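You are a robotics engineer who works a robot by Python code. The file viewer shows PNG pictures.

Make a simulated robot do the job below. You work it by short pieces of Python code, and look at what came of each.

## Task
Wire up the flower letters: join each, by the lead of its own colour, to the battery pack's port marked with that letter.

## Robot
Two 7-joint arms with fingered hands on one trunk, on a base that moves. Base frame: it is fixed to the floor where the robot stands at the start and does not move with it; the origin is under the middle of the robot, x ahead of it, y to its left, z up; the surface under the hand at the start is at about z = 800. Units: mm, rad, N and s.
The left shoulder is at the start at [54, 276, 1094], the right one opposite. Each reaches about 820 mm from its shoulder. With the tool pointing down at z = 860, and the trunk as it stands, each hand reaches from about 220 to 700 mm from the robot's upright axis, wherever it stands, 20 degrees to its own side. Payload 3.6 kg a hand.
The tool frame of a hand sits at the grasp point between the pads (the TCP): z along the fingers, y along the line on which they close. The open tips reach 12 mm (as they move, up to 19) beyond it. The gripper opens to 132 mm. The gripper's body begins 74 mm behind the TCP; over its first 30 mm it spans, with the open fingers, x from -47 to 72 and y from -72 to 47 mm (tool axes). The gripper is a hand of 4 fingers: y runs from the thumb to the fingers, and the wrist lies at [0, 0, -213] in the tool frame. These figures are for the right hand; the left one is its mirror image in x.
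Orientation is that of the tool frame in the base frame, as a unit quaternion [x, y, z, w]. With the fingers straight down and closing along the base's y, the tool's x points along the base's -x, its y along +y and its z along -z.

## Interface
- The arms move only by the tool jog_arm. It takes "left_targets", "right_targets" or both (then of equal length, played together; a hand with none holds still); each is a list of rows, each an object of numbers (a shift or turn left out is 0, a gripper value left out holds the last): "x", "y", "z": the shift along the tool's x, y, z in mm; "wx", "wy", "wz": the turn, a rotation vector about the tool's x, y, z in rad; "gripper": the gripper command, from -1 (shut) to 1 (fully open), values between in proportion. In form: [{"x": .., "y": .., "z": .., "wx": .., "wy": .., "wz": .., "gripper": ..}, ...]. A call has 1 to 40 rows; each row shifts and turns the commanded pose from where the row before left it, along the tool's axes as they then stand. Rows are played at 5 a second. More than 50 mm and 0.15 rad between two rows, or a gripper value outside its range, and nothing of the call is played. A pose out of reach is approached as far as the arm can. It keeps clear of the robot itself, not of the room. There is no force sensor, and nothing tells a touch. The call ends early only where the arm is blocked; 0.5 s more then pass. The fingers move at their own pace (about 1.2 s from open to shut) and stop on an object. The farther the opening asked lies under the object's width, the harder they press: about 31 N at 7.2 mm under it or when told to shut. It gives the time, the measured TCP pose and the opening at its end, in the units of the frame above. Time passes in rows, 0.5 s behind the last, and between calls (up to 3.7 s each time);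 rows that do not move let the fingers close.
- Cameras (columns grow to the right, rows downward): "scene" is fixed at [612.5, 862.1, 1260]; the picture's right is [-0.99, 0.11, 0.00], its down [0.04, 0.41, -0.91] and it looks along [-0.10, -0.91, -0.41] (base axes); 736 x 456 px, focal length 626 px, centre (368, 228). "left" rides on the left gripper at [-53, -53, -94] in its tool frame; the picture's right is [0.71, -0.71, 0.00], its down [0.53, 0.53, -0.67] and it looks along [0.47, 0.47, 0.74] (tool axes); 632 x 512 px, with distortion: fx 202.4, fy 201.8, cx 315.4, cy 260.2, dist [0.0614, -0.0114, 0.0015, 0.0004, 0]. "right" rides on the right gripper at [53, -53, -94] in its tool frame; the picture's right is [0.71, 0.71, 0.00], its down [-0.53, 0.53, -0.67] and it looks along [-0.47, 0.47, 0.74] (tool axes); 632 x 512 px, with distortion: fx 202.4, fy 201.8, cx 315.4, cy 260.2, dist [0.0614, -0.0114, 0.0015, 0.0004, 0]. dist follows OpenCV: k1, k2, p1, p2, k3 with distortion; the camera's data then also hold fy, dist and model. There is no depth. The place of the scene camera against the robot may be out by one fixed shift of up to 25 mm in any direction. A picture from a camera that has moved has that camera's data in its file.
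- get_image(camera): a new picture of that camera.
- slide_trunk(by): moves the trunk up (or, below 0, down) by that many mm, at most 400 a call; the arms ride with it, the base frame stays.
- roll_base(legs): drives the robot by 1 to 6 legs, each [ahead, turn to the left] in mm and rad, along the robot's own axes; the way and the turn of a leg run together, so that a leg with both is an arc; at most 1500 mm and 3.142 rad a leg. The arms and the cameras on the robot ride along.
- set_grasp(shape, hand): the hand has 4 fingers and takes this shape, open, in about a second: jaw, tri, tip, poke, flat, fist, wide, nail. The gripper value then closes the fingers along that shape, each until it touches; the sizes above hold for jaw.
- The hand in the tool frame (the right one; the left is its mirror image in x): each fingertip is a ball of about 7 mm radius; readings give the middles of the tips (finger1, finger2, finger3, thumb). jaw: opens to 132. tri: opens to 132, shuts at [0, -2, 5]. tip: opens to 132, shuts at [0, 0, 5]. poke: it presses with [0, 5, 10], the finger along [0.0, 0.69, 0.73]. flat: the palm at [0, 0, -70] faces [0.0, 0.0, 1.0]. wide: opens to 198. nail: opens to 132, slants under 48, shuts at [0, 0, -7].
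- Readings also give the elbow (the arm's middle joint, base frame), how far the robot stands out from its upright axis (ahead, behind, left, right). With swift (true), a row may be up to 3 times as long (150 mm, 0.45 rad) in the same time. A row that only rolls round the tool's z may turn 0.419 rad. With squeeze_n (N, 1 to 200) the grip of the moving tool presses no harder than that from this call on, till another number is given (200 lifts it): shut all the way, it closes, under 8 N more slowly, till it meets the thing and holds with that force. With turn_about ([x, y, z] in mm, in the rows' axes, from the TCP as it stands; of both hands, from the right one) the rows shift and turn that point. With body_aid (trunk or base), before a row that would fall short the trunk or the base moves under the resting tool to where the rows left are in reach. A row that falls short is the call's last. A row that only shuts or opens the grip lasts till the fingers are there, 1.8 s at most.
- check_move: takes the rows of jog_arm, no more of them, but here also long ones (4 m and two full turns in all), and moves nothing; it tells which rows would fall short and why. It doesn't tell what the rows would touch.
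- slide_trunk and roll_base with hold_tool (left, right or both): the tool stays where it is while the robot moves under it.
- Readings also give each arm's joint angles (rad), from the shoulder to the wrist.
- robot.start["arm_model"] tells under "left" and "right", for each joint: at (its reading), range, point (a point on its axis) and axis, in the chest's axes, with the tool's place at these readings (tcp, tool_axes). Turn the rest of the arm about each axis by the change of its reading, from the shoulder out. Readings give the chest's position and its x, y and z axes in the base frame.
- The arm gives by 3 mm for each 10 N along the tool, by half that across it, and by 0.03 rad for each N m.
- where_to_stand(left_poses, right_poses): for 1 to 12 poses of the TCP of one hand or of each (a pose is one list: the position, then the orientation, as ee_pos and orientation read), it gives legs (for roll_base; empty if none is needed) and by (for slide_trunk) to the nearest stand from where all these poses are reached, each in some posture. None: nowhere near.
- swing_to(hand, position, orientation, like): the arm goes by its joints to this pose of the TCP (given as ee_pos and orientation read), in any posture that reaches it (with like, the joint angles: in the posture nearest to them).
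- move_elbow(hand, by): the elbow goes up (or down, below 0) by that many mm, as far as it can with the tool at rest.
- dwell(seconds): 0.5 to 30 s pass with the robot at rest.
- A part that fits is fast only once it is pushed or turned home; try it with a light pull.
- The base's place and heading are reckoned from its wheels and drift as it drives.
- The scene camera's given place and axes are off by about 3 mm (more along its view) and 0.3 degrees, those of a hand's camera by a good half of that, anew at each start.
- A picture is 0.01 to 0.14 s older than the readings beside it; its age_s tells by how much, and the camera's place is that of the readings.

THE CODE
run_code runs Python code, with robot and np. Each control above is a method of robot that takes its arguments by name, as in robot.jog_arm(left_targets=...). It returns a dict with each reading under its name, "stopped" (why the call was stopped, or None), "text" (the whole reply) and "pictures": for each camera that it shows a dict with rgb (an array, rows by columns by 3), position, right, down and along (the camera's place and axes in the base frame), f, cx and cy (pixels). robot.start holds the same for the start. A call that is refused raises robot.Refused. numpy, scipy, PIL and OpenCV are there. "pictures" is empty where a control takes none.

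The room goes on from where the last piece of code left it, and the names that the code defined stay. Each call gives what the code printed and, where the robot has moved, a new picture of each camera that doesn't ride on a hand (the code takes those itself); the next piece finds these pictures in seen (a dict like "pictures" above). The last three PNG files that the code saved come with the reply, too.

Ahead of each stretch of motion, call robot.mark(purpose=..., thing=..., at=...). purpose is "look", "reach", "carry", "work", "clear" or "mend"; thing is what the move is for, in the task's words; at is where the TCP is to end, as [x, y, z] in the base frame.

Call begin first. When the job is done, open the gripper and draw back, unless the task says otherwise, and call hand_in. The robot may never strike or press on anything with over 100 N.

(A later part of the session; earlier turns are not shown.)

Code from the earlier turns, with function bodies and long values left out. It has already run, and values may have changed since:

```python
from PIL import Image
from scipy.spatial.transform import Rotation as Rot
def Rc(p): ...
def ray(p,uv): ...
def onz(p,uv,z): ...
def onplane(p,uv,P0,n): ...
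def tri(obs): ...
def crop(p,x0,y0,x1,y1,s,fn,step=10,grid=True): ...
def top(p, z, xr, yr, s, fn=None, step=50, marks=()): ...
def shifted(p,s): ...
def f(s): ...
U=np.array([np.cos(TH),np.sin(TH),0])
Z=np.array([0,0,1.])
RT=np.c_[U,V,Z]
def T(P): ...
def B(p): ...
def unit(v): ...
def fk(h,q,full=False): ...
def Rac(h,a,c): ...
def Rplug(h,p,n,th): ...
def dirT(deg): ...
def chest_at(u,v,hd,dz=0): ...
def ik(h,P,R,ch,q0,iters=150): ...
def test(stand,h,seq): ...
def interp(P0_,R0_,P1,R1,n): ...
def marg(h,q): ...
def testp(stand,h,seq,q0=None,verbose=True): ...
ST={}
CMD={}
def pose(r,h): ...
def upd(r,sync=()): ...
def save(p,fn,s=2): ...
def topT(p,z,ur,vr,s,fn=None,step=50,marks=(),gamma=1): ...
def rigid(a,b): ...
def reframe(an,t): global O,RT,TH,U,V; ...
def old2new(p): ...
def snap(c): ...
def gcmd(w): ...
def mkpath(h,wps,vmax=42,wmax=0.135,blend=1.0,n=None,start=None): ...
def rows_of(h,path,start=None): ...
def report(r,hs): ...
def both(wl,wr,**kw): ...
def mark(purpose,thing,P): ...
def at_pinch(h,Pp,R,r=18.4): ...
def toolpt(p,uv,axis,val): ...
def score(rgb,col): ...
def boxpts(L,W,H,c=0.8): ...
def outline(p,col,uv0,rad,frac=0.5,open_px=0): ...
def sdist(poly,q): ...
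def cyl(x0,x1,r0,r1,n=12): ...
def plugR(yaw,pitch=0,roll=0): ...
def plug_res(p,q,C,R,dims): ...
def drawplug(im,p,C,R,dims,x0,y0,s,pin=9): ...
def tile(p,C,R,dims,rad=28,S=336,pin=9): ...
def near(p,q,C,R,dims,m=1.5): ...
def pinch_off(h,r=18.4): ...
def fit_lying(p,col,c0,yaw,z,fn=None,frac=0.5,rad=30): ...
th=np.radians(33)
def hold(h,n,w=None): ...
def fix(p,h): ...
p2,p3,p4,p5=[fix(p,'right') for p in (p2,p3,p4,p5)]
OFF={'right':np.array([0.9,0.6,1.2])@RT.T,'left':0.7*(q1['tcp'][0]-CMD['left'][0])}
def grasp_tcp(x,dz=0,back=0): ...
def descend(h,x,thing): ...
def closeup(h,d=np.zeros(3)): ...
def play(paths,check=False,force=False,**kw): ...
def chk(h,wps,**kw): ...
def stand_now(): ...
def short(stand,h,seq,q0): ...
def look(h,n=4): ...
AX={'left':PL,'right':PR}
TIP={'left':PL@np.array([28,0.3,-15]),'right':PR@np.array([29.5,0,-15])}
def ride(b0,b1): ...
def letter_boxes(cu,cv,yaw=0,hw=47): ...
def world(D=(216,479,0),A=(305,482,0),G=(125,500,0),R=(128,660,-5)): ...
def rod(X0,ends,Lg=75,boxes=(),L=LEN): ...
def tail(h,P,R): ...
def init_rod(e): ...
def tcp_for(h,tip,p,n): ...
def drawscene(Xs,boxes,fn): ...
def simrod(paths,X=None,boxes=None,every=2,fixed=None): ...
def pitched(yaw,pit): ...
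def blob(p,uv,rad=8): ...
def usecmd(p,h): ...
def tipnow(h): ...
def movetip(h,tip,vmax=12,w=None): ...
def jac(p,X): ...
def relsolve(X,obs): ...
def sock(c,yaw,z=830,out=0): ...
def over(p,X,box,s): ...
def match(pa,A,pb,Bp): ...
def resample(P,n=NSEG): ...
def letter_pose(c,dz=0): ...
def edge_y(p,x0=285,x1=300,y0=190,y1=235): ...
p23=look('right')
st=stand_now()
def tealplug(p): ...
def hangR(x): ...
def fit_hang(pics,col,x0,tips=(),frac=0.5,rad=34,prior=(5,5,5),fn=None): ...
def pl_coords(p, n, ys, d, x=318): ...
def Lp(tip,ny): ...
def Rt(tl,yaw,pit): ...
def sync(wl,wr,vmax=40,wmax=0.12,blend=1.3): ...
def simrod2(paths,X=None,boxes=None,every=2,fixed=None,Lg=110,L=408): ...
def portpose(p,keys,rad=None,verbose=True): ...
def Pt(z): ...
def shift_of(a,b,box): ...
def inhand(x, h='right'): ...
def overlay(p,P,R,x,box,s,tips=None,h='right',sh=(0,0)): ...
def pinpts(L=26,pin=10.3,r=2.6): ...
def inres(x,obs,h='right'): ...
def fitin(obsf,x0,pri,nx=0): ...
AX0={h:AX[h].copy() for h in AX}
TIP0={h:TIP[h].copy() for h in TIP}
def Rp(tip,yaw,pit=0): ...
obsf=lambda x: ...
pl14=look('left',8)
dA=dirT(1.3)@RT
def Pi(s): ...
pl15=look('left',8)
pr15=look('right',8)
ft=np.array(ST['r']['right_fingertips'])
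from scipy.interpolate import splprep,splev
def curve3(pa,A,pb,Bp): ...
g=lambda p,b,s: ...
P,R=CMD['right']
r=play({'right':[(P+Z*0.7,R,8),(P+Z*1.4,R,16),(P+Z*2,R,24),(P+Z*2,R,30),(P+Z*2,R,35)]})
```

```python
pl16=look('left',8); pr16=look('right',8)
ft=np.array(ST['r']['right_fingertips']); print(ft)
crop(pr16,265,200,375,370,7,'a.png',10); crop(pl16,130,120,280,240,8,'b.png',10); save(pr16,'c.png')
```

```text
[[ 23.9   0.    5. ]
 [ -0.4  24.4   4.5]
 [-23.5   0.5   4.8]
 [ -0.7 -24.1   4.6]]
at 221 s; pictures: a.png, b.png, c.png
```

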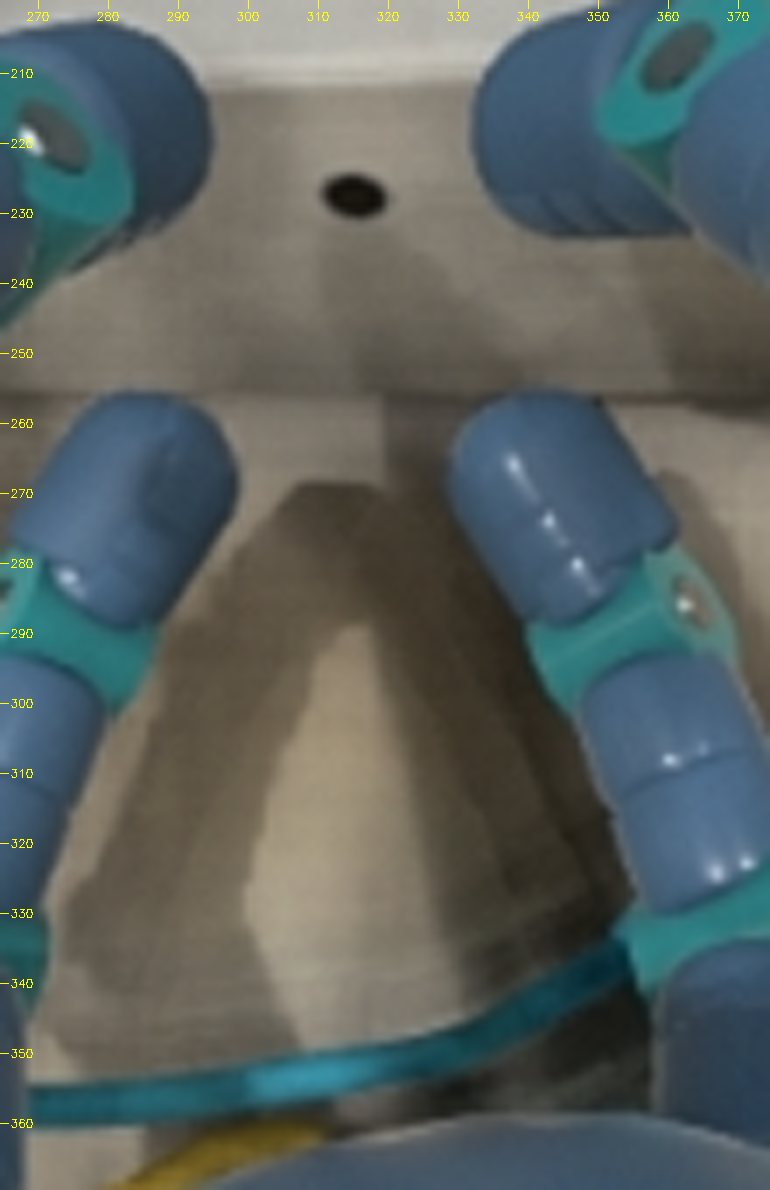

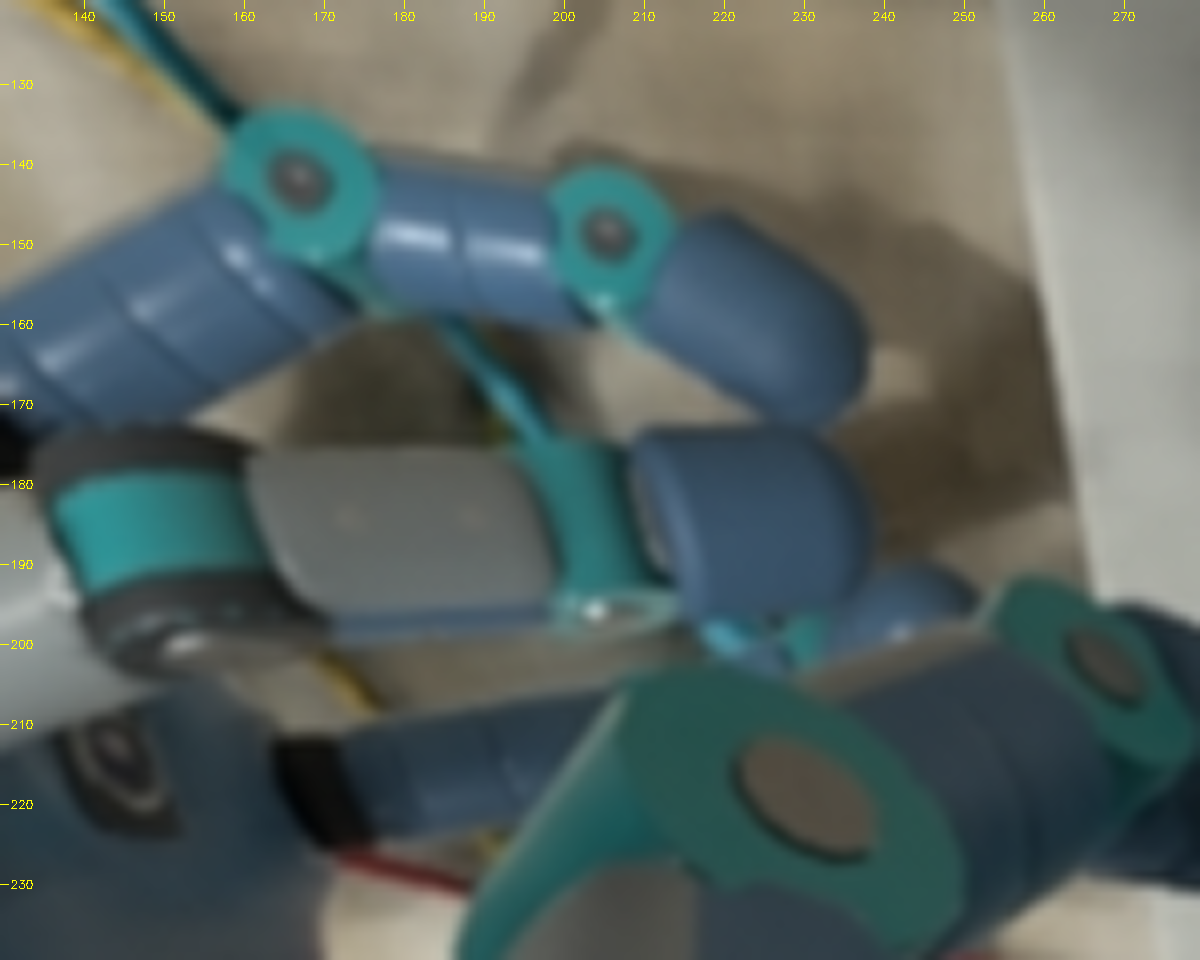

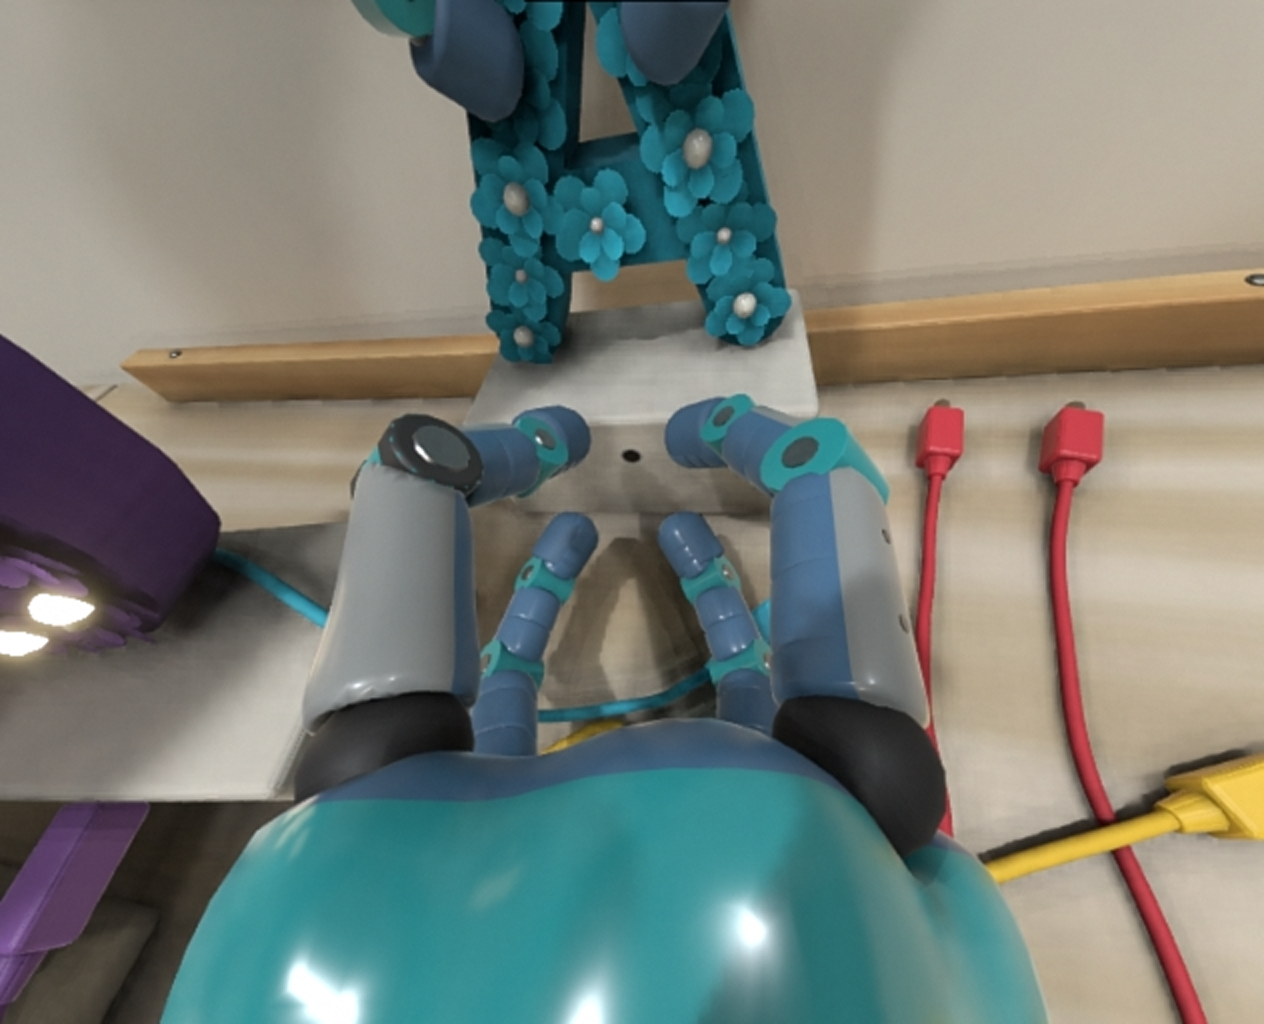

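```python
for uv,z in [((270,357),815),((310,353),806),((350,337),804),((380,312),806),((382,303),806)]: print(uv,T(onz(pr16,np.array(uv,float),z)).round())
print(T(onz(pl16,np.array([221,200.]),808)).round(),T(onz(pl16,np.array([195,172.]),806)).round())
AX['right']=AX0['right'].copy(); TIP['right']=TIP0['right'].copy()
qR=np.array(ST['r']['right_joint angles']); P0,R0=CMD['right']
for hd in (-20,-30,-40,-50):
  for t_ in (33,42):
    R=Rplug('right',dirT(hd),Z,np.radians(t_)); x=(255,265,hd)
    print(hd,t_,chk('right',[(grasp_tcp(x,40,10),R),(grasp_tcp(x,0),R)])[:200]); testp(st,'right',[('g',T(grasp_tcp(x,0)),R)],qR)
```

```text
(270, 357) [217. 339. 815.]
(310, 353) [223. 316. 806.]
(350, 337) [236. 292. 804.]
(380, 312) [254. 273. 806.]
(382, 303) [260. 272. 806.]
[240. 286. 808.] [222. 316. 806.]
-20 33 every row is in reach
right g        ep    0/   0 m 0.11@2 q [ 1.68  0.07 -1.75  1.47  0.71 -1.6  -1.75] el [  61.   72. 1073.] wr [ 80. 329. 939.]
-20 42 every row is in reach
right g        ep    0/   0 m 0.16@2 q [ 1.72  0.12 -1.71  1.47  0.86 -1.5  -1.81] el [  63.   62. 1088.] wr [ 99. 322. 966.]
-30 33 every row is in reach
right g        ep    0/   0 m 0.01@2 q [ 1.68 -0.03 -1.73  1.3   0.8  -1.68 -1.71] el [  52.  101. 1065.] wr [ 93. 358. 939.]
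-30 42 every row is in reach
right g        ep    0/   0 m 0.07@2 q [ 1.72  0.03 -1.7   1.31  0.95 -1.57 -1.76] el [  57.   89. 1082.] wr [111. 348. 966.]
-40 33 right hand would fall short: row 8, 9, 10 (row 8: the arm would meet the robot's body; short by 4.0 mm and 0.052 rad; the last pose is in reach with the trunk moved by -250.0 mm; with body_aid the rob
right g        ep   49/  48 m 0.00@2 q [ 1.67 -0.04 -1.7   1.1   0.86 -1.75 -1.71] el [  51.  103. 1060.] wr [143. 355. 949.]
-40 42 every row is in reach
right g        ep   14/  12 m 0.00@2 q [ 1.72 -0.04 -1.69  1.13  1.03 -1.64 -1.73] el [  50.  108. 1075.] wr [136. 364. 969.]
-50 33 right hand would fall short: row 7, 8, 9, 10 (row 7: the arm would meet the robot's body; short by 3.0 mm and 0.07 rad; the last pose is in reach with the trunk moved by -300.0 mm; with body_aid the r
right g        ep  106/ 105 m 0.00@2 q [ 1.66 -0.04 -1.69  0.89  0.93 -1.81 -1.69] el [  51.  103. 1059.] wr [197. 334. 962.]
-50 42 right hand would fall short: row 9, 10, 11 (row 9: the arm would meet the robot's body; short by 6.0 mm and 0.122 rad; the last pose is in reach with the trunk moved by -300.0 mm; with body_aid the ro
right g        ep   68/  68 m 0.00@2 q [ 1.71 -0.04 -1.67  0.93  1.08 -1.71 -1.71] el [  50.  108. 1073.] wr [189. 345. 983.]
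at 221 s; pictures: scene
```

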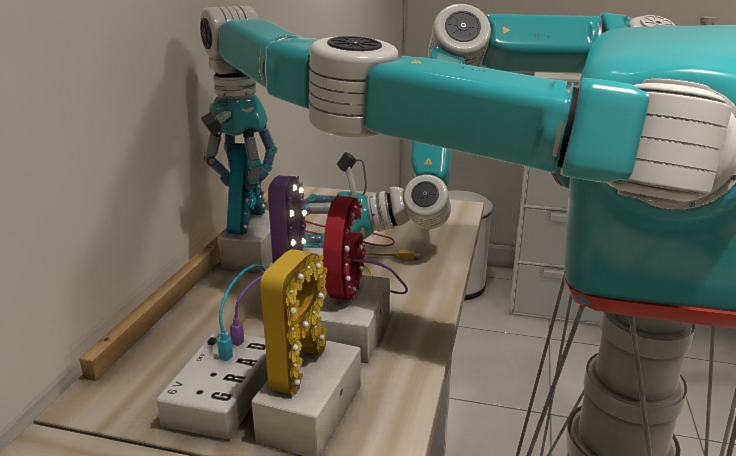

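```python
x=(254,270,-30); R=Rplug('right',dirT(-30),Z,th); P=grasp_tcp(x,36,10)
P0,R0=CMD['right']
mark('mend','teal plug, fallen on the table',P)
r=play({'right':mkpath('right',[(P0+Z*14-U*8,interp(P0,R0,P,R,5)[0][1],34),(P,R,34)],vmax=16,wmax=0.11)}); report(r,['right'])
```

```text
right tcp [237.9 280.1 857.3] err [-0.6  1.1 -2. ] rot [-2.  2.  1.] gap 33.9 q [ 1.73 -0.01 -1.64  1.34  0.82 -1.75 -1.76] el [  50.  101. 1080.]
right tcp [237.9 280.1 857.3] err [-0.6  1.1 -2. ] rot [-2.  2.  1.] gap 33.9 q [ 1.73 -0.01 -1.64  1.34  0.82 -1.75 -1.76] el [  50.  101. 1080.]
at 223 s; pictures: scene
```

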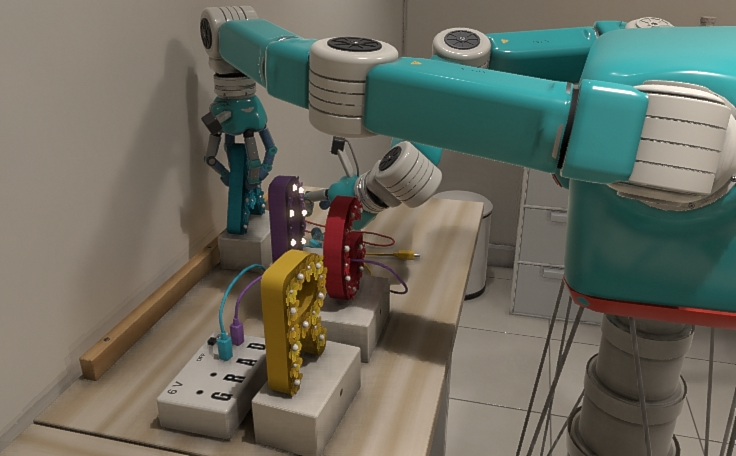

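```python
pr17=look('right',6); pl17=look('left',4); save(pr17,'a.png')
topT(pr17,806,(190,310),(220,340),6,'b.png',step=20)
```

```text
at 223 s; pictures: a.png, b.png
```

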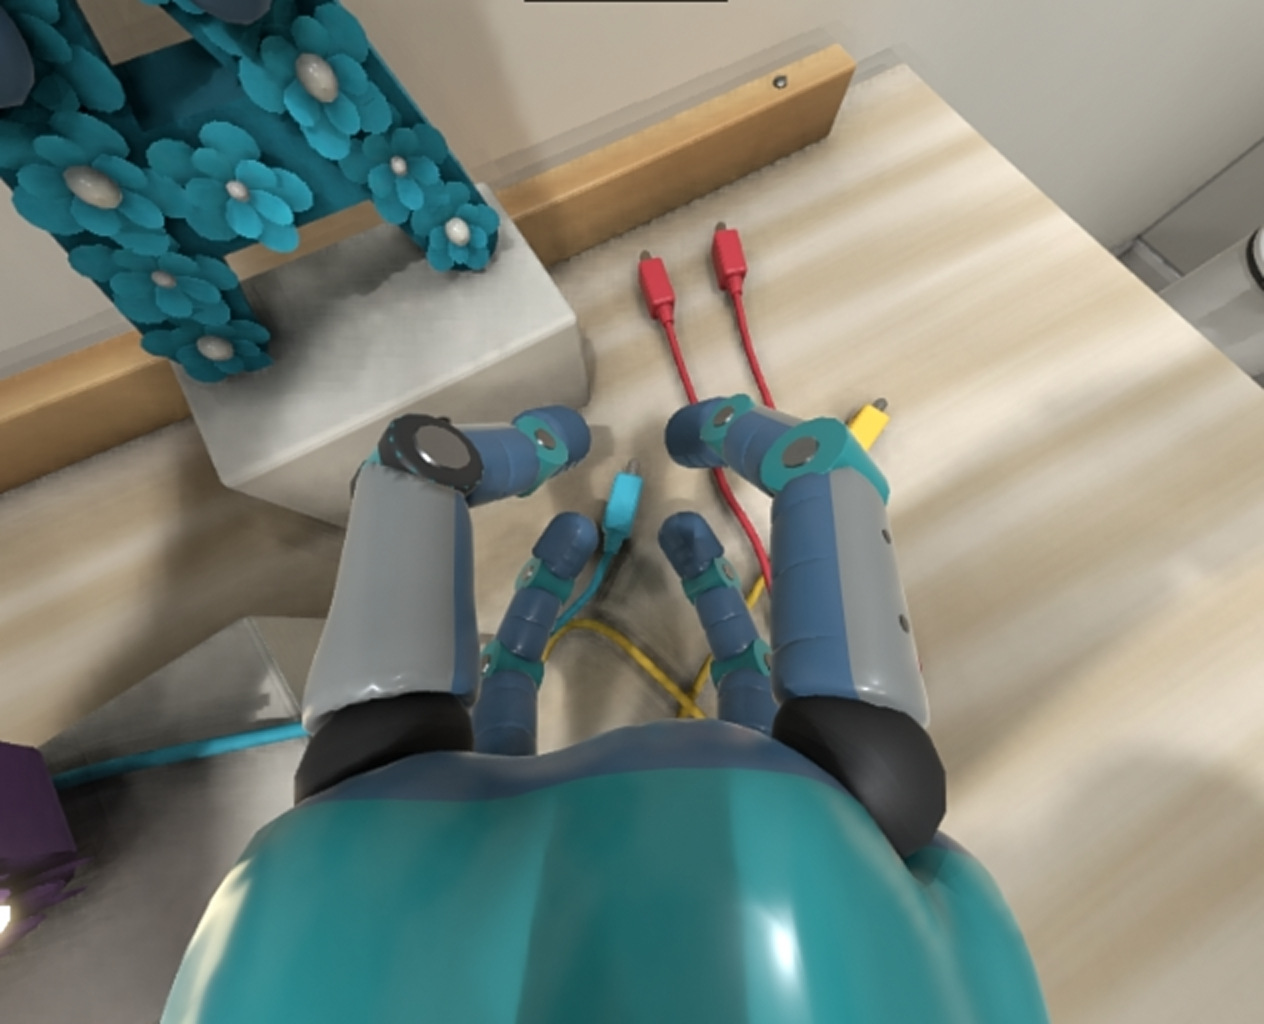

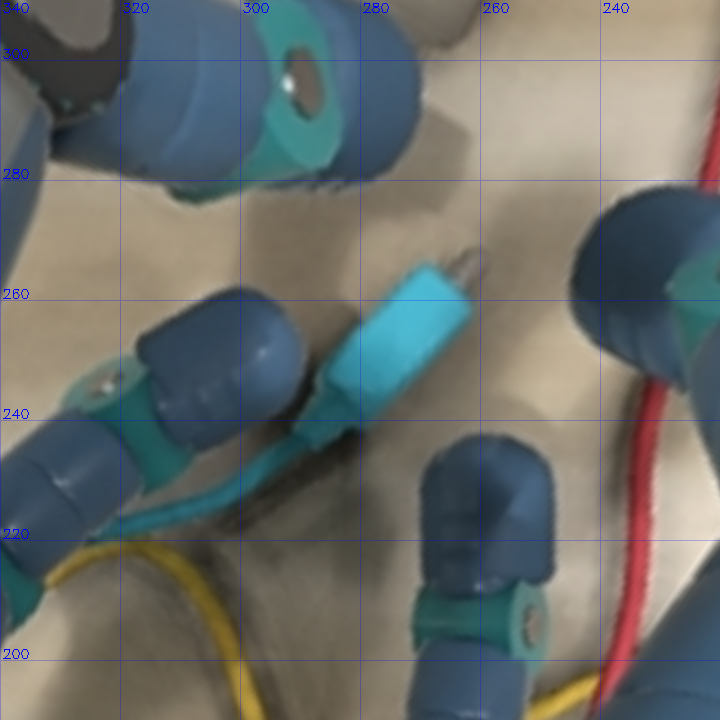

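```python
xa=fit_lying(pr17,'teal',(251,275),-45,806,fn='a.png',frac=0.6); xb=fit_lying(usecmd(pr17,'right'),'teal',(251,275),-45,806,frac=0.6); print(xa,xb,OFF)
for hd in (-32,-34,-36,-38):
    R=Rplug('right',dirT(hd),Z,th); x=(252,273,hd)
    print(hd,chk('right',[(grasp_tcp(x,14),R),(grasp_tcp(x,0),R)])[:220])
```

```text
[251.7 275.  -42. ] [252.7 274.5 -42.1] {'right': array([1. , 0.4, 0.5]), 'left': array([0., 0., 0.])}
-32 every row is in reach
-34 every row is in reach
-36 right hand would fall short: row 3 (row 3: the arm would meet the robot's body; short by 7.0 mm and 0.017 rad; the last pose is in reach with the trunk moved by -50.0 mm; with body_aid the robot looks for a place from wh
-38 right hand would fall short: row 3 (row 3: the arm would meet the robot's body; short by 19.0 mm and 0.052 rad; the last pose is in reach with the trunk moved by -250.0 mm; with body_aid the robot looks for a place from
at 223 s; pictures: scene, a.png
```

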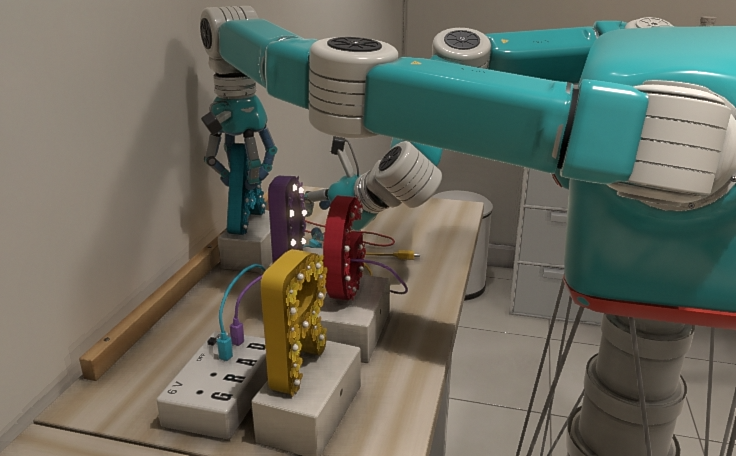

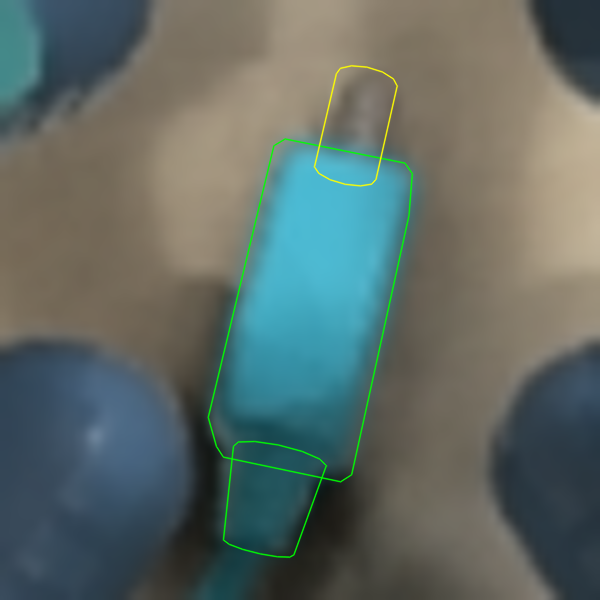

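```python
x=(252.5,274.8,-33); R=Rplug('right',dirT(-33),Z,th); P=grasp_tcp(x,4,-1)
mark('mend','teal plug, fallen on the table',P)
r=play({'right':mkpath('right',[(P+Z*14,R,35),(P,R,35,8)],vmax=16)}); report(r,['right'])
```

```text
right tcp [245.8 280.2 827. ] err [-0.9  1.6 -0.3] rot [-1.  2.  6.] gap 33.9 q [ 1.54 -0.07 -1.53  1.21  0.6  -1.81 -1.86] el [  44.  106. 1025.]
right tcp [245.8 280.2 827. ] err [-0.9  1.6 -0.3] rot [-1.  2.  6.] gap 33.9 q [ 1.54 -0.07 -1.53  1.21  0.6  -1.81 -1.86] el [  44.  106. 1025.]
at 225 s; pictures: scene
```

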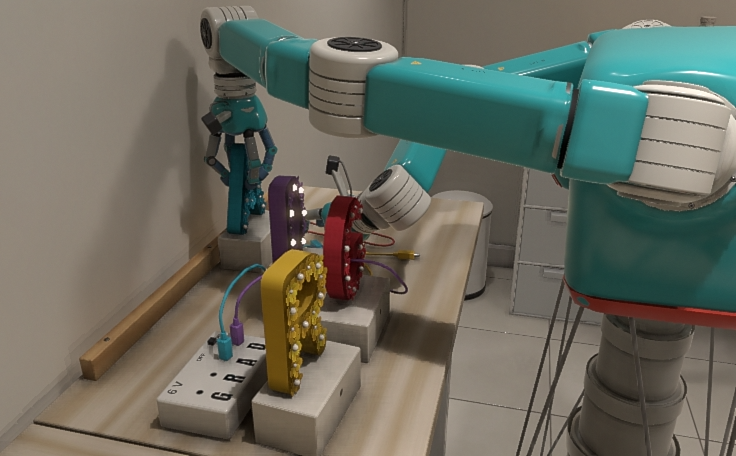

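```python
pr18=look('right',6); pl18=look('left',4)
Image.fromarray(np.hstack([crop(p,288,200,342,300,8,'x.png',5) for p in (p3,p4,p23,pr18)])).save('x.png')
print([T(p['tcp'][0]).round(1) for p in (p3,p4,p23,pr18)]); print(fit_lying(usecmd(pr18,'right'),'teal',(252.5,274.5),-42,806,frac=0.6))
```

```text
[array([264.7,  40.6, 831.7]), array([260.5,  37.3, 823.8]), array([228.9, 276.7, 826.5]), array([246. , 280. , 827.4])]
[249.9 276.3 -42.8]
at 225 s; pictures: x.png
```

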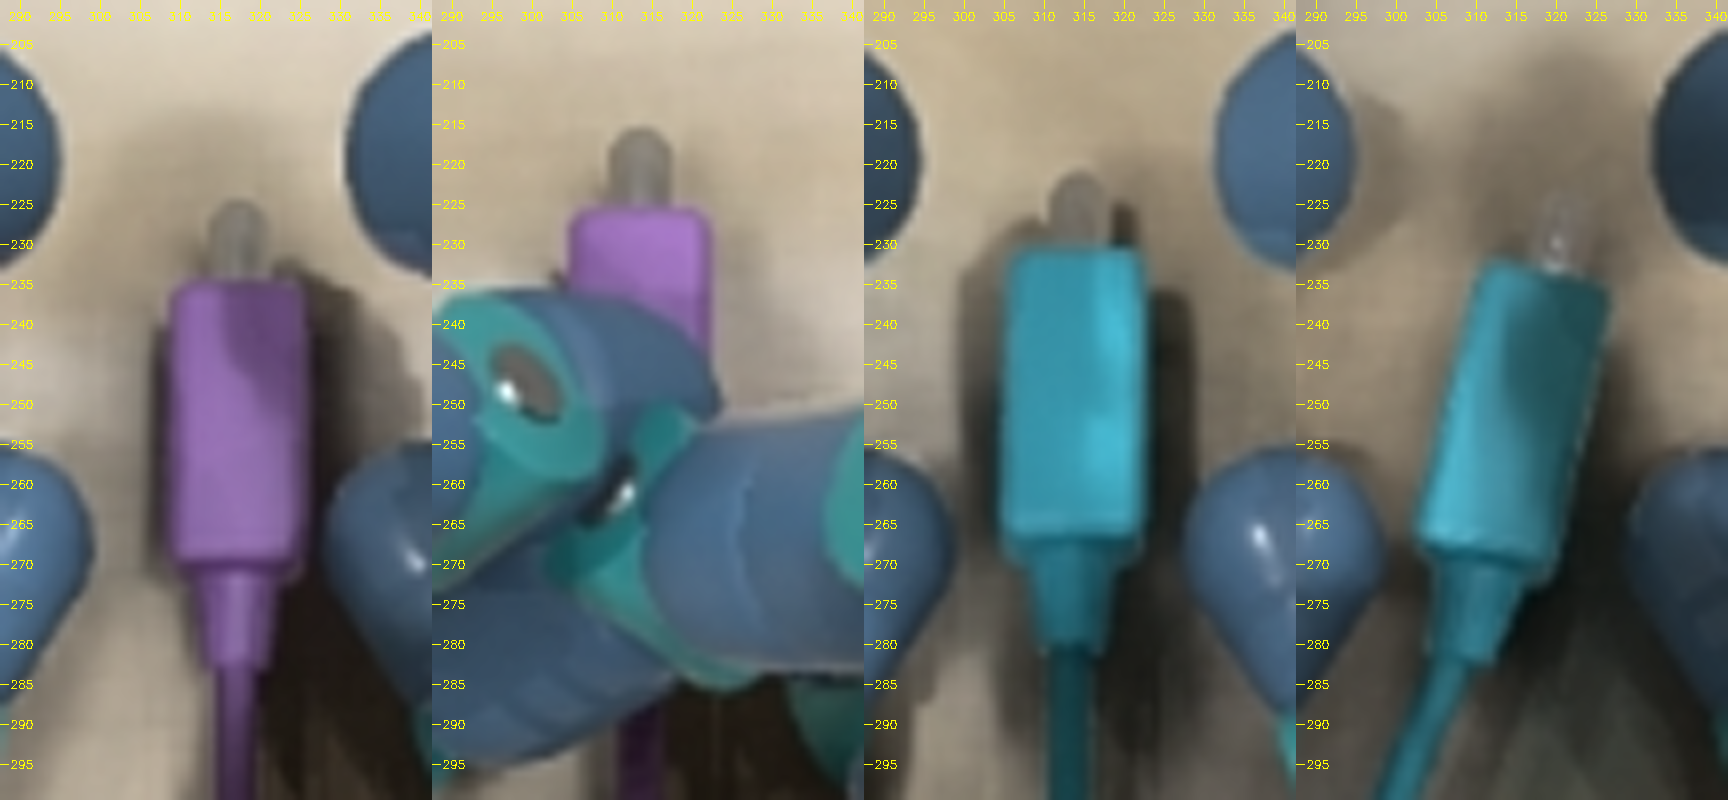

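```python
P,R=CMD['right']; d=-dirT(-33)*2.5
mark('mend','teal plug, fallen on the table',P+d-Z*3.6)
r=play({'right':[(P+d*0.6-Z*0.8,R,35),(P+d-Z*2.2,R,30),(P+d-Z*3.3,R,26),(P+d-Z*3.6,R,22),(P+d-Z*3.6,R,6),(P+d-Z*3.6,R,6)]}); report(r,['right']); print(r['right_fingertips'])
```

```text
right tcp [244.2 280.  823. ] err [-0.3  0.1 -0.7] rot [-1.  2.  6.] gap 5.1 q [ 1.51 -0.08 -1.51  1.2   0.55 -1.82 -1.88] el [  41.  101. 1015.]
right tcp [244.2 280.  823. ] err [-0.3  0.1 -0.7] rot [-1.  2.  6.] gap 5.1 q [ 1.51 -0.08 -1.51  1.2   0.55 -1.82 -1.88] el [  41.  101. 1015.]
[[-8.1, 0.1, -4.7], [-0.4, 12.8, 7.3], [-15.3, 0.1, 6.5], [0.0, -6.0, 3.1]]
at 229 s; pictures: scene
```

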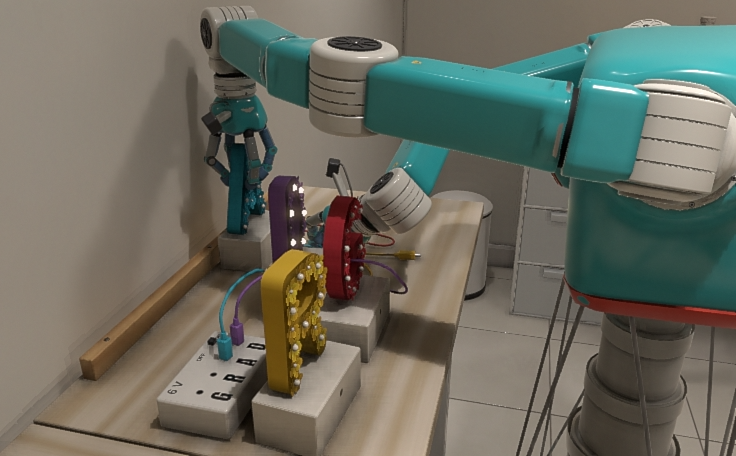

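```python
pr19=look('right',6); pl19=look('left',4)
Image.fromarray(np.hstack([crop(p,278,200,352,310,8,'x.png',5) for p in (p4,pr19)])).save('x.png')
ft=np.array(ST['r']['right_fingertips']); print((ft@AX0['right']).round(1))
```

```text
[[ -7.1   5.7  -2.3]
 [  1.   -8.8 -11.8]
 [ -0.5  10.7 -12.7]
 [  4.9   4.2   1.9]]
at 229 s; pictures: x.png
```

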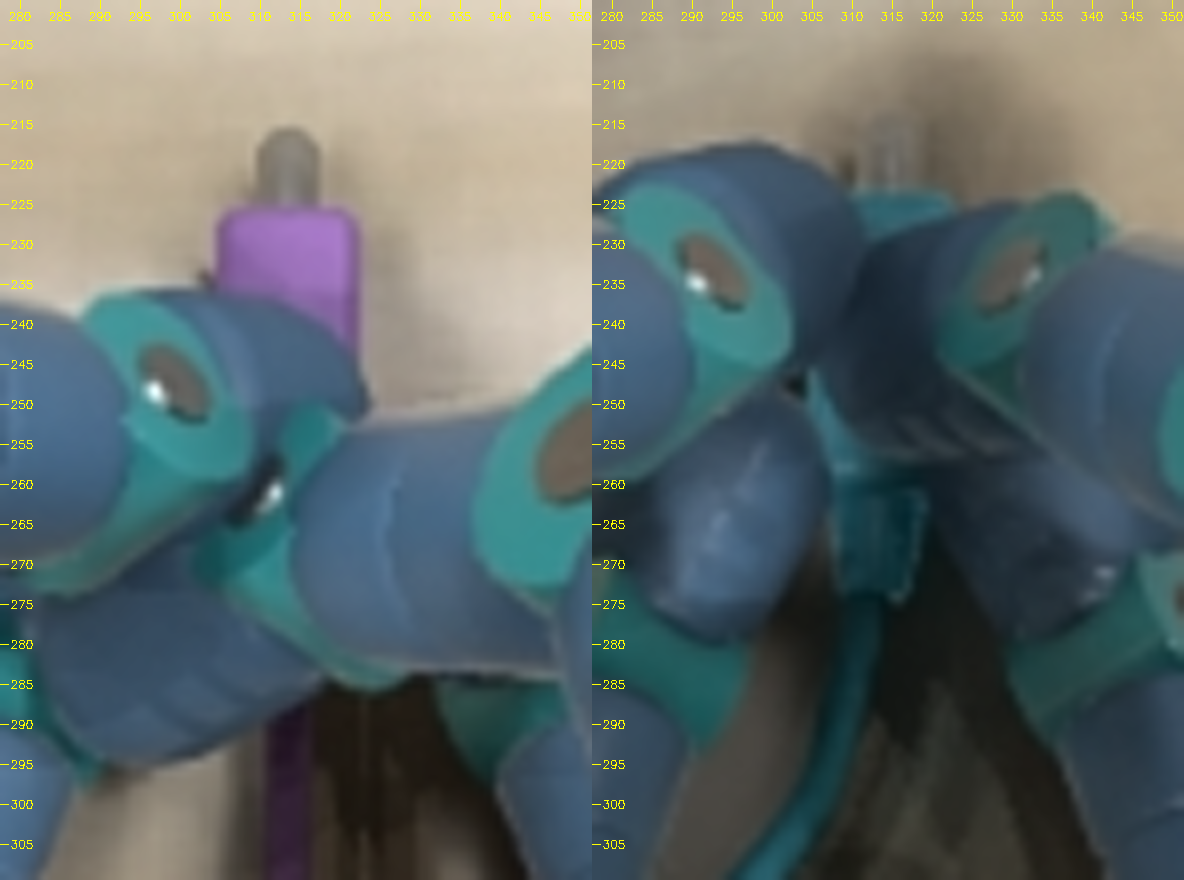

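```python
AX['right']=AX0['right']@Rot.from_euler('z',-1.9,degrees=True).as_matrix(); TIP['right']=AX0['right']@np.array([30.5,-1,-15.3])
t=tipnow('right'); print(t)
wr=[Rp(t+[0,4,14],-30)+(None,10),Rp((282,305,836),-8),Rp((295,319.6,837.5),1.3)+(None,10)]
mark('mend',"teal plug back to A's socket",wr[-1][0])
r=play({'right':mkpath('right',wr,vmax=16,wmax=0.11)}); report(r,['right','left']); print(r['right_fingertips'])
```

```text
[269.6 262.5 808.4]
right tcp [265.6 320.3 852.6] err [ 1.1  1.4 -0.2] rot [-4. -1. -2.] gap 6.6 q [ 1.58  0.17 -1.57  1.55  0.46 -1.39 -2.13] el [  66.   33. 1053.]
right tcp [265.6 320.3 852.6] err [ 1.1  1.4 -0.2] rot [-4. -1. -2.] gap 6.6 q [ 1.58  0.17 -1.57  1.55  0.46 -1.39 -2.13] el [  66.   33. 1053.]
left tcp [349.5 321.8 934.8] err [-0.5 -0.5  8.3] rot [-6. -1. -5.] gap 39.3 q [ 1.7   0.39 -1.22  0.71 -1.56  1.67  1.59] el [ 124.  504. 1122.]
[[9.4, -0.8, 4.0], [0.5, 13.8, 5.8], [-12.6, -0.2, 6.8], [0.9, -9.5, 5.0]]
at 231 s; pictures: scene
```

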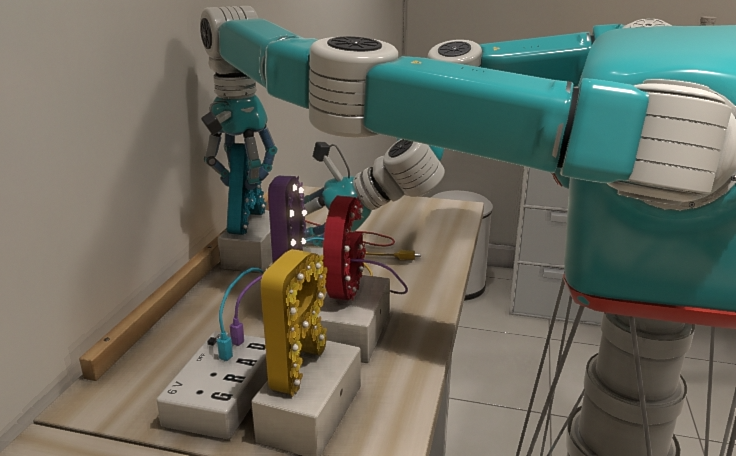

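```python
pl20=look('left',8); pr20=look('right',8)
crop(pr20,290,190,340,285,11,'a.png',5); crop(pl20,205,160,280,210,15,'b.png',5)
PR=pr20['tcp']; print('tip',T(PR[0]+PR[1]@TIP['right']).round(1),tipnow('right'))
```

```text
tip [295.9 320.5 837.5] [295.  319.6 837.5]
at 231 s; pictures: a.png, b.png
```

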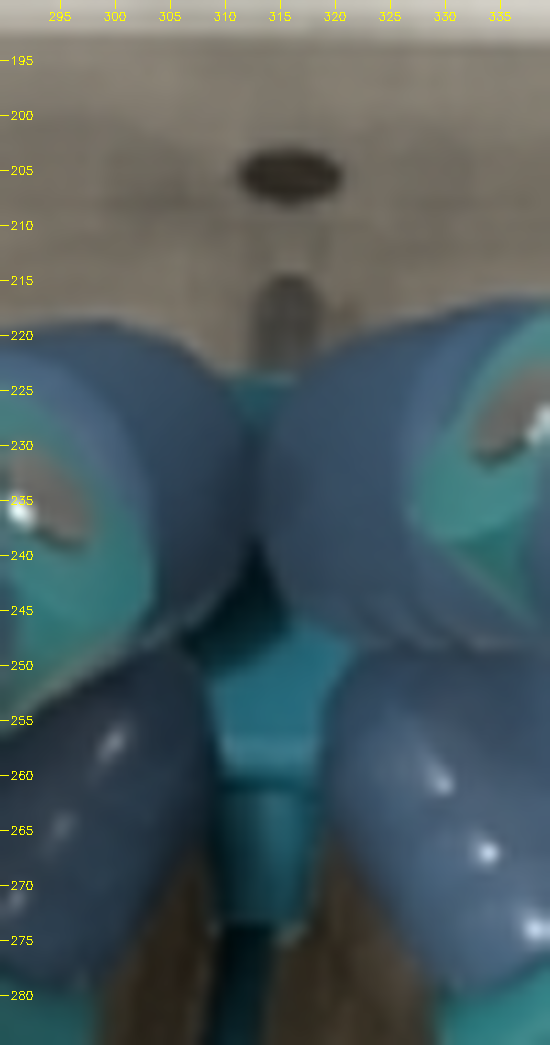

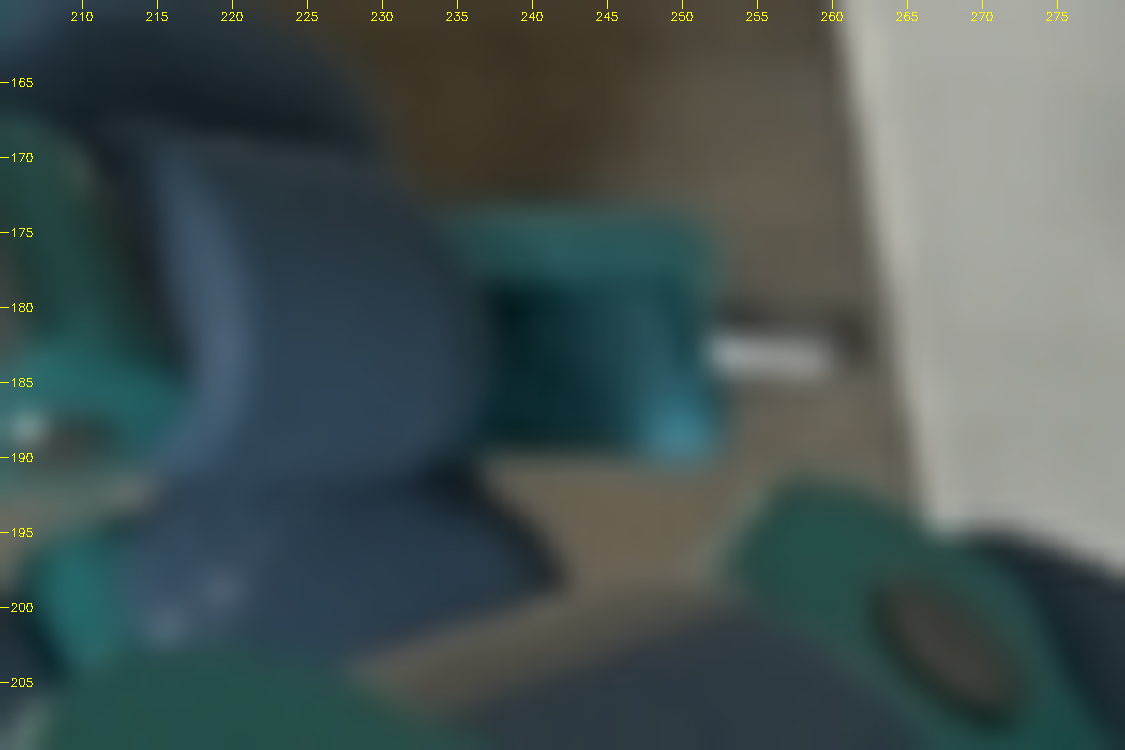

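```python
hs,sz=blob(pr20,(316,205.6),7); print(hs,sz)
Xc,res=tri([(pr20,np.array([315.7,217.8])),(pl20,np.array([259.7,182.7]))]); print('tip centre',T(Xc).round(1),res)
e=np.array([T(onz(pl20,np.array(uv),853.5)) for uv in [(260.4,160),(262.3,173),(264.9,190)]]); print(e.round(1))
uf=e[-1,0]
for u_ in (uf-0.7,uf,uf+0.7):
    S=onplane(pr20,hs,B([u_,320,0]),dirT(1.5)); print(T(S).round(1),((S-Xc)@RT).round(1))
print(T(onz(pr20,np.array([316,191.5]),853.5)))
AX['right']=AX0['right']
obsf=lambda x:[(pr20,PR,[(312,223.3),(315,223.4)],[(315.7,214.3),(312.3,219),(319.0,219)],np.zeros(2),1/0.3),
               (pl20,PR,[(238,173.2),(243,173.2),(249,173.7),(252.5,178),(253,188),(240,189.8),(245,190),(250,190.6)],[(262.4,182.7),(257,179.7),(257,185.8)],x[6:8],1/0.4)]
xT3=fitin(obsf,np.array([7.2,-0.5,-15.3,-2.5,0,0,0,0]),np.array([2,1,2,1,6,4,0.7,0.7]))
```

```text
[315.9 205.6] [9.  4.8]
tip centre [294.7 320.1 836.5] [array([ 0.6, -0.3]), array([-0.3, -0.5])]
[[302.8 344.6 853.5]
 [302.8 334.6 853.5]
 [302.9 320.2 853.5]]
[302.1 320.8 839.6] [7.5 0.7 3.1]
[302.8 320.8 838.4] [8.2 0.7 1.9]
[303.5 320.8 837.2] [8.9 0.8 0.7]
[304.  320.9 853.5]
[  9.2   0.3 -15.7  -3.7   5.2  -1.    0.2   0.9] sd [0.4 0.3 0.8 0.7 1.4 2.4 0.6 0.4] tip [ 32.4  -1.2 -17.8] res [ 0.6  0.8 -1.5 -0.7 -1.4  0.3  0.6 -0.2  1.   1.2 -1.2 -0.9  0.4 -2.1
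 -1.2  1.6]
at 231 s; pictures: none, as the robot has not moved
```

```python
AX['right']=AX0['right']@Rot.from_euler('ZYX',[-3.2,4,0],degrees=True).as_matrix(); TIP['right']=AX0['right']@np.array([32.0,-1.2,-17.3])
t0=tipnow('right')+np.array([0,0.2,1.7]); print(t0)
def Pi(s): return Rp(t0+dA*s,1.3)
mark('work',"teal plug into A's socket",Pi(19)[0])
P0,R0=CMD['right']; m=interp(P0,R0,*Pi(2.5),2)[0]
r=play({'right':[m+(6,)]+[Pi(s)+(6,) for s in (2.5,4,5.5,7,8.6)]}); report(r,['right']); print(r['right_fingertips'])
pl21=look('left',6); pr21=look('right',6)
Image.fromarray(np.hstack([crop(pr21,295,195,340,285,9,'x.png',5),crop(pl21,225,160,280,214,15,'x.png',5)])).save('x.png')
```

```text
[296.5 319.7 837.2]
right tcp [271.4 319.1 852.5] err [-0.6  0.6  0.3] rot [-3.  2.  5.] gap 6.3 q [ 1.57  0.18 -1.6   1.56  0.38 -1.37 -2.1 ] el [  63.   28. 1047.]
right tcp [271.4 319.1 852.5] err [-0.6  0.6  0.3] rot [-3.  2.  5.] gap 6.3 q [ 1.57  0.18 -1.6   1.56  0.38 -1.37 -2.1 ] el [  63.   28. 1047.]
[[9.4, -0.8, 4.0], [-0.4, 13.0, 7.0], [-12.6, -0.2, 6.8], [0.9, -9.5, 5.0]]
at 233 s; pictures: scene, x.png
```

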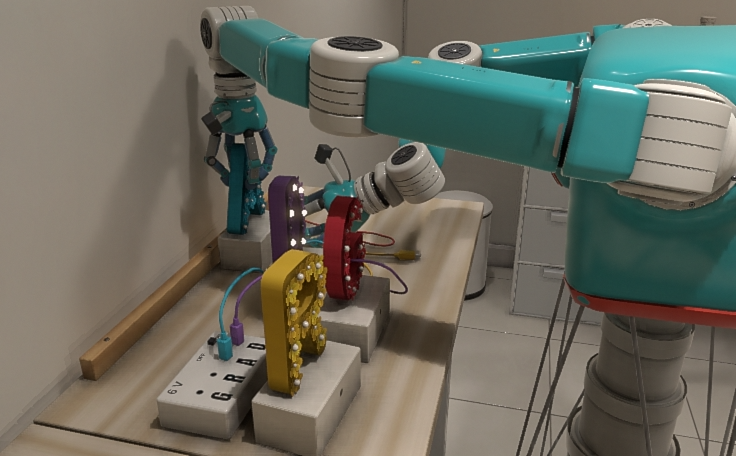

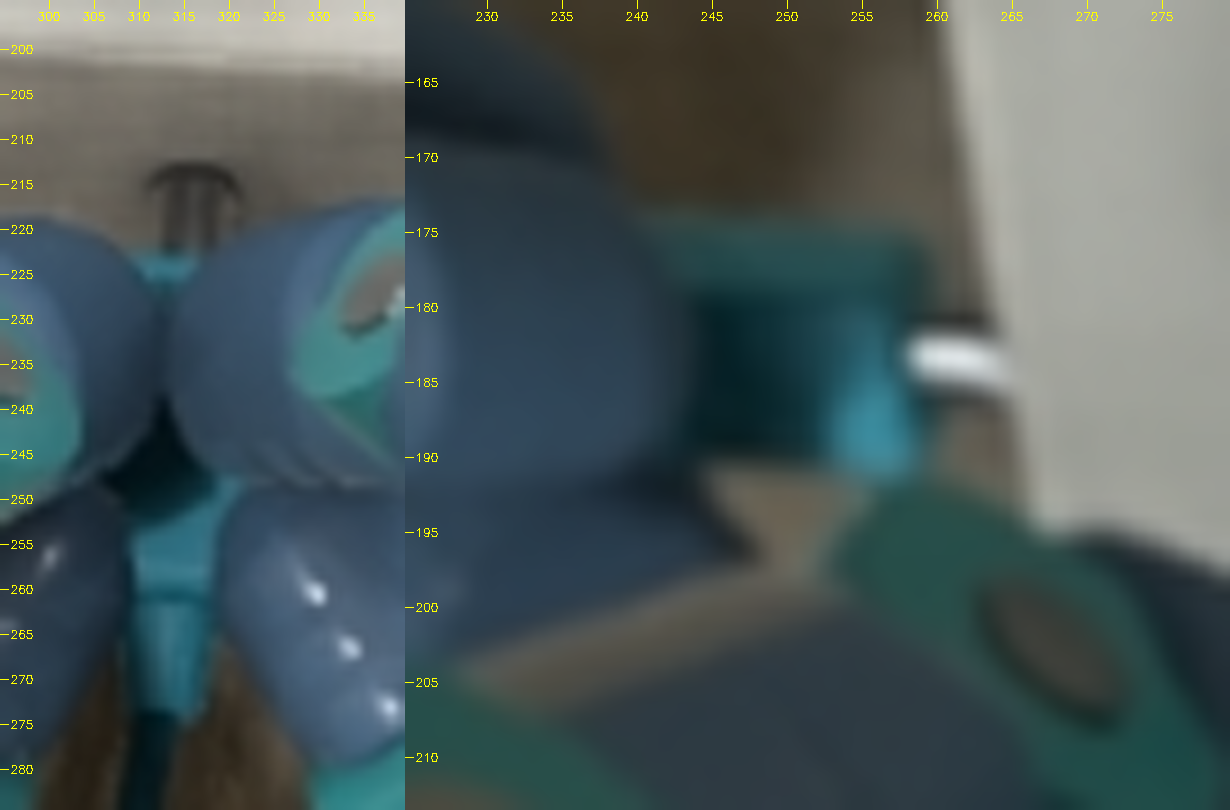

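```python
r=play({'right':[Pi(s)+(6,) for s in (10,11.5,13)]}); report(r,['right','left']); print(r['right_fingertips'])
pl22=look('left',6); pr22=look('right',6)
Image.fromarray(np.hstack([crop(pr22,295,195,340,285,9,'x.png',5),crop(pl22,225,160,280,214,15,'x.png',5)])).save('x.png')
```

```text
right tcp [274.2 319.4 852.2] err [-2.2  0.7 -0. ] rot [-4.  7.  4.] gap 6.0 q [ 1.57  0.18 -1.6   1.54  0.38 -1.36 -2.11] el [  65.   33. 1052.]
right tcp [274.2 319.4 852.2] err [-2.2  0.7 -0. ] rot [-4.  7.  4.] gap 6.0 q [ 1.57  0.18 -1.6   1.54  0.38 -1.36 -2.11] el [  65.   33. 1052.]
left tcp [349.5 321.8 934.8] err [-0.5 -0.5  8.3] rot [-6. -1. -5.] gap 39.3 q [ 1.7   0.39 -1.22  0.7  -1.56  1.67  1.59] el [ 124.  504. 1122.]
[[9.4, -0.8, 4.0], [-0.1, 13.8, 7.3], [-12.6, -0.2, 6.8], [0.9, -9.5, 5.0]]
at 234 s; pictures: scene, x.png
```

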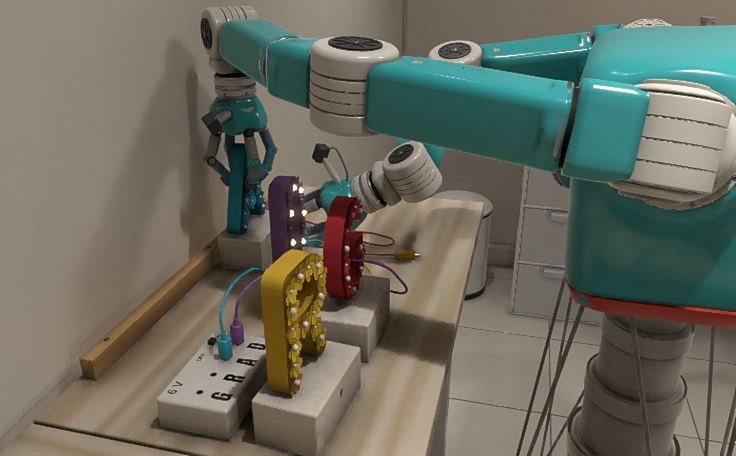

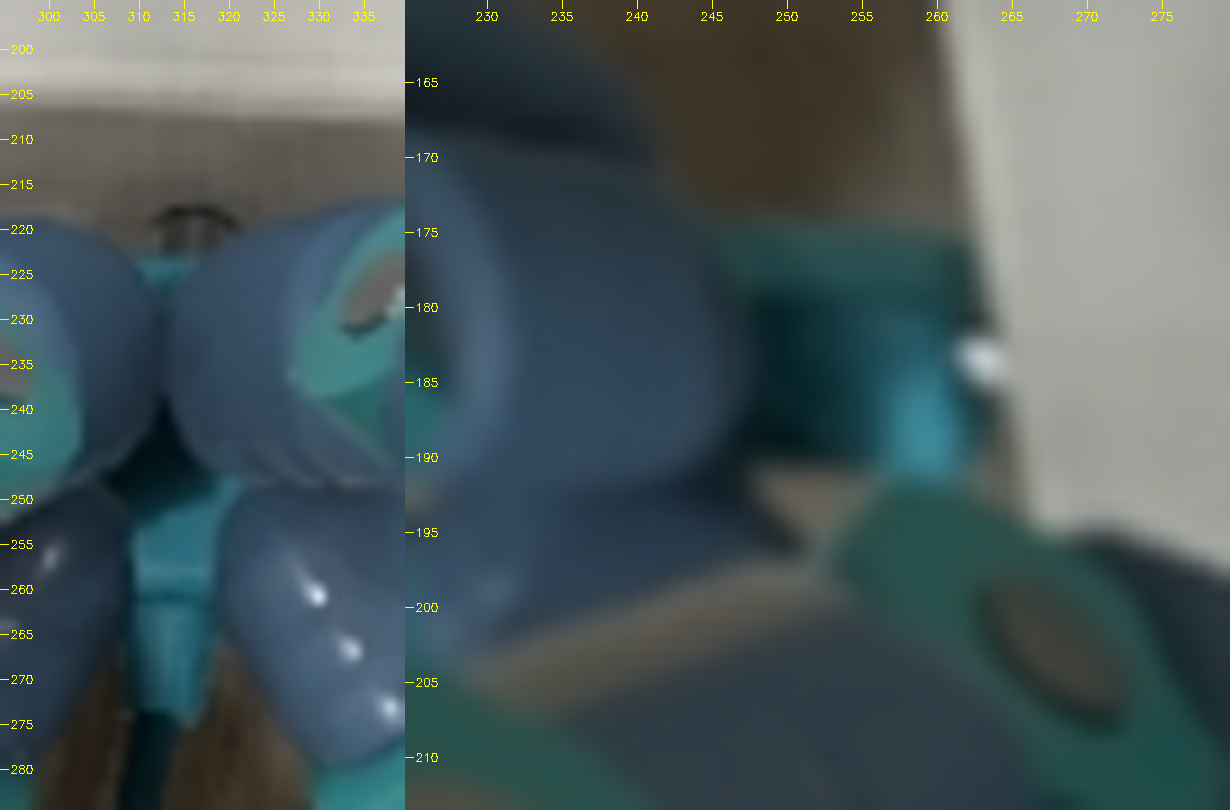

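```python
r=play({'right':[Pi(s)+(6,) for s in (15,17,19,20.8)]}); report(r,['right','left']); print(r['right_fingertips'])
pl23=look('left',6); pr23=look('right',6); save(pr23,'a.png')
Image.fromarray(np.hstack([crop(pr23,295,195,340,285,9,'x.png',5),crop(pl23,225,160,280,214,15,'x.png',5)])).save('x.png')
```

```text
right tcp [279.7 320.7 853.5] err [-4.5  1.9  1.3] rot [-5.  7.  7.] gap 6.8 q [ 1.58  0.17 -1.6   1.52  0.39 -1.34 -2.12] el [  66.   33. 1053.]
right tcp [279.7 320.7 853.5] err [-4.5  1.9  1.3] rot [-5.  7.  7.] gap 6.8 q [ 1.58  0.17 -1.6   1.52  0.39 -1.34 -2.12] el [  66.   33. 1053.]
left tcp [350.  321.8 934.8] err [-0.  -0.6  8.3] rot [-5. -3. -5.] gap 39.3 q [ 1.7   0.39 -1.22  0.7  -1.56  1.66  1.59] el [ 124.  504. 1122.]
[[9.4, -0.8, 4.0], [0.5, 14.1, 5.8], [-12.6, -0.2, 6.8], [0.9, -9.5, 5.0]]
at 235 s; pictures: scene, a.png, x.png
```

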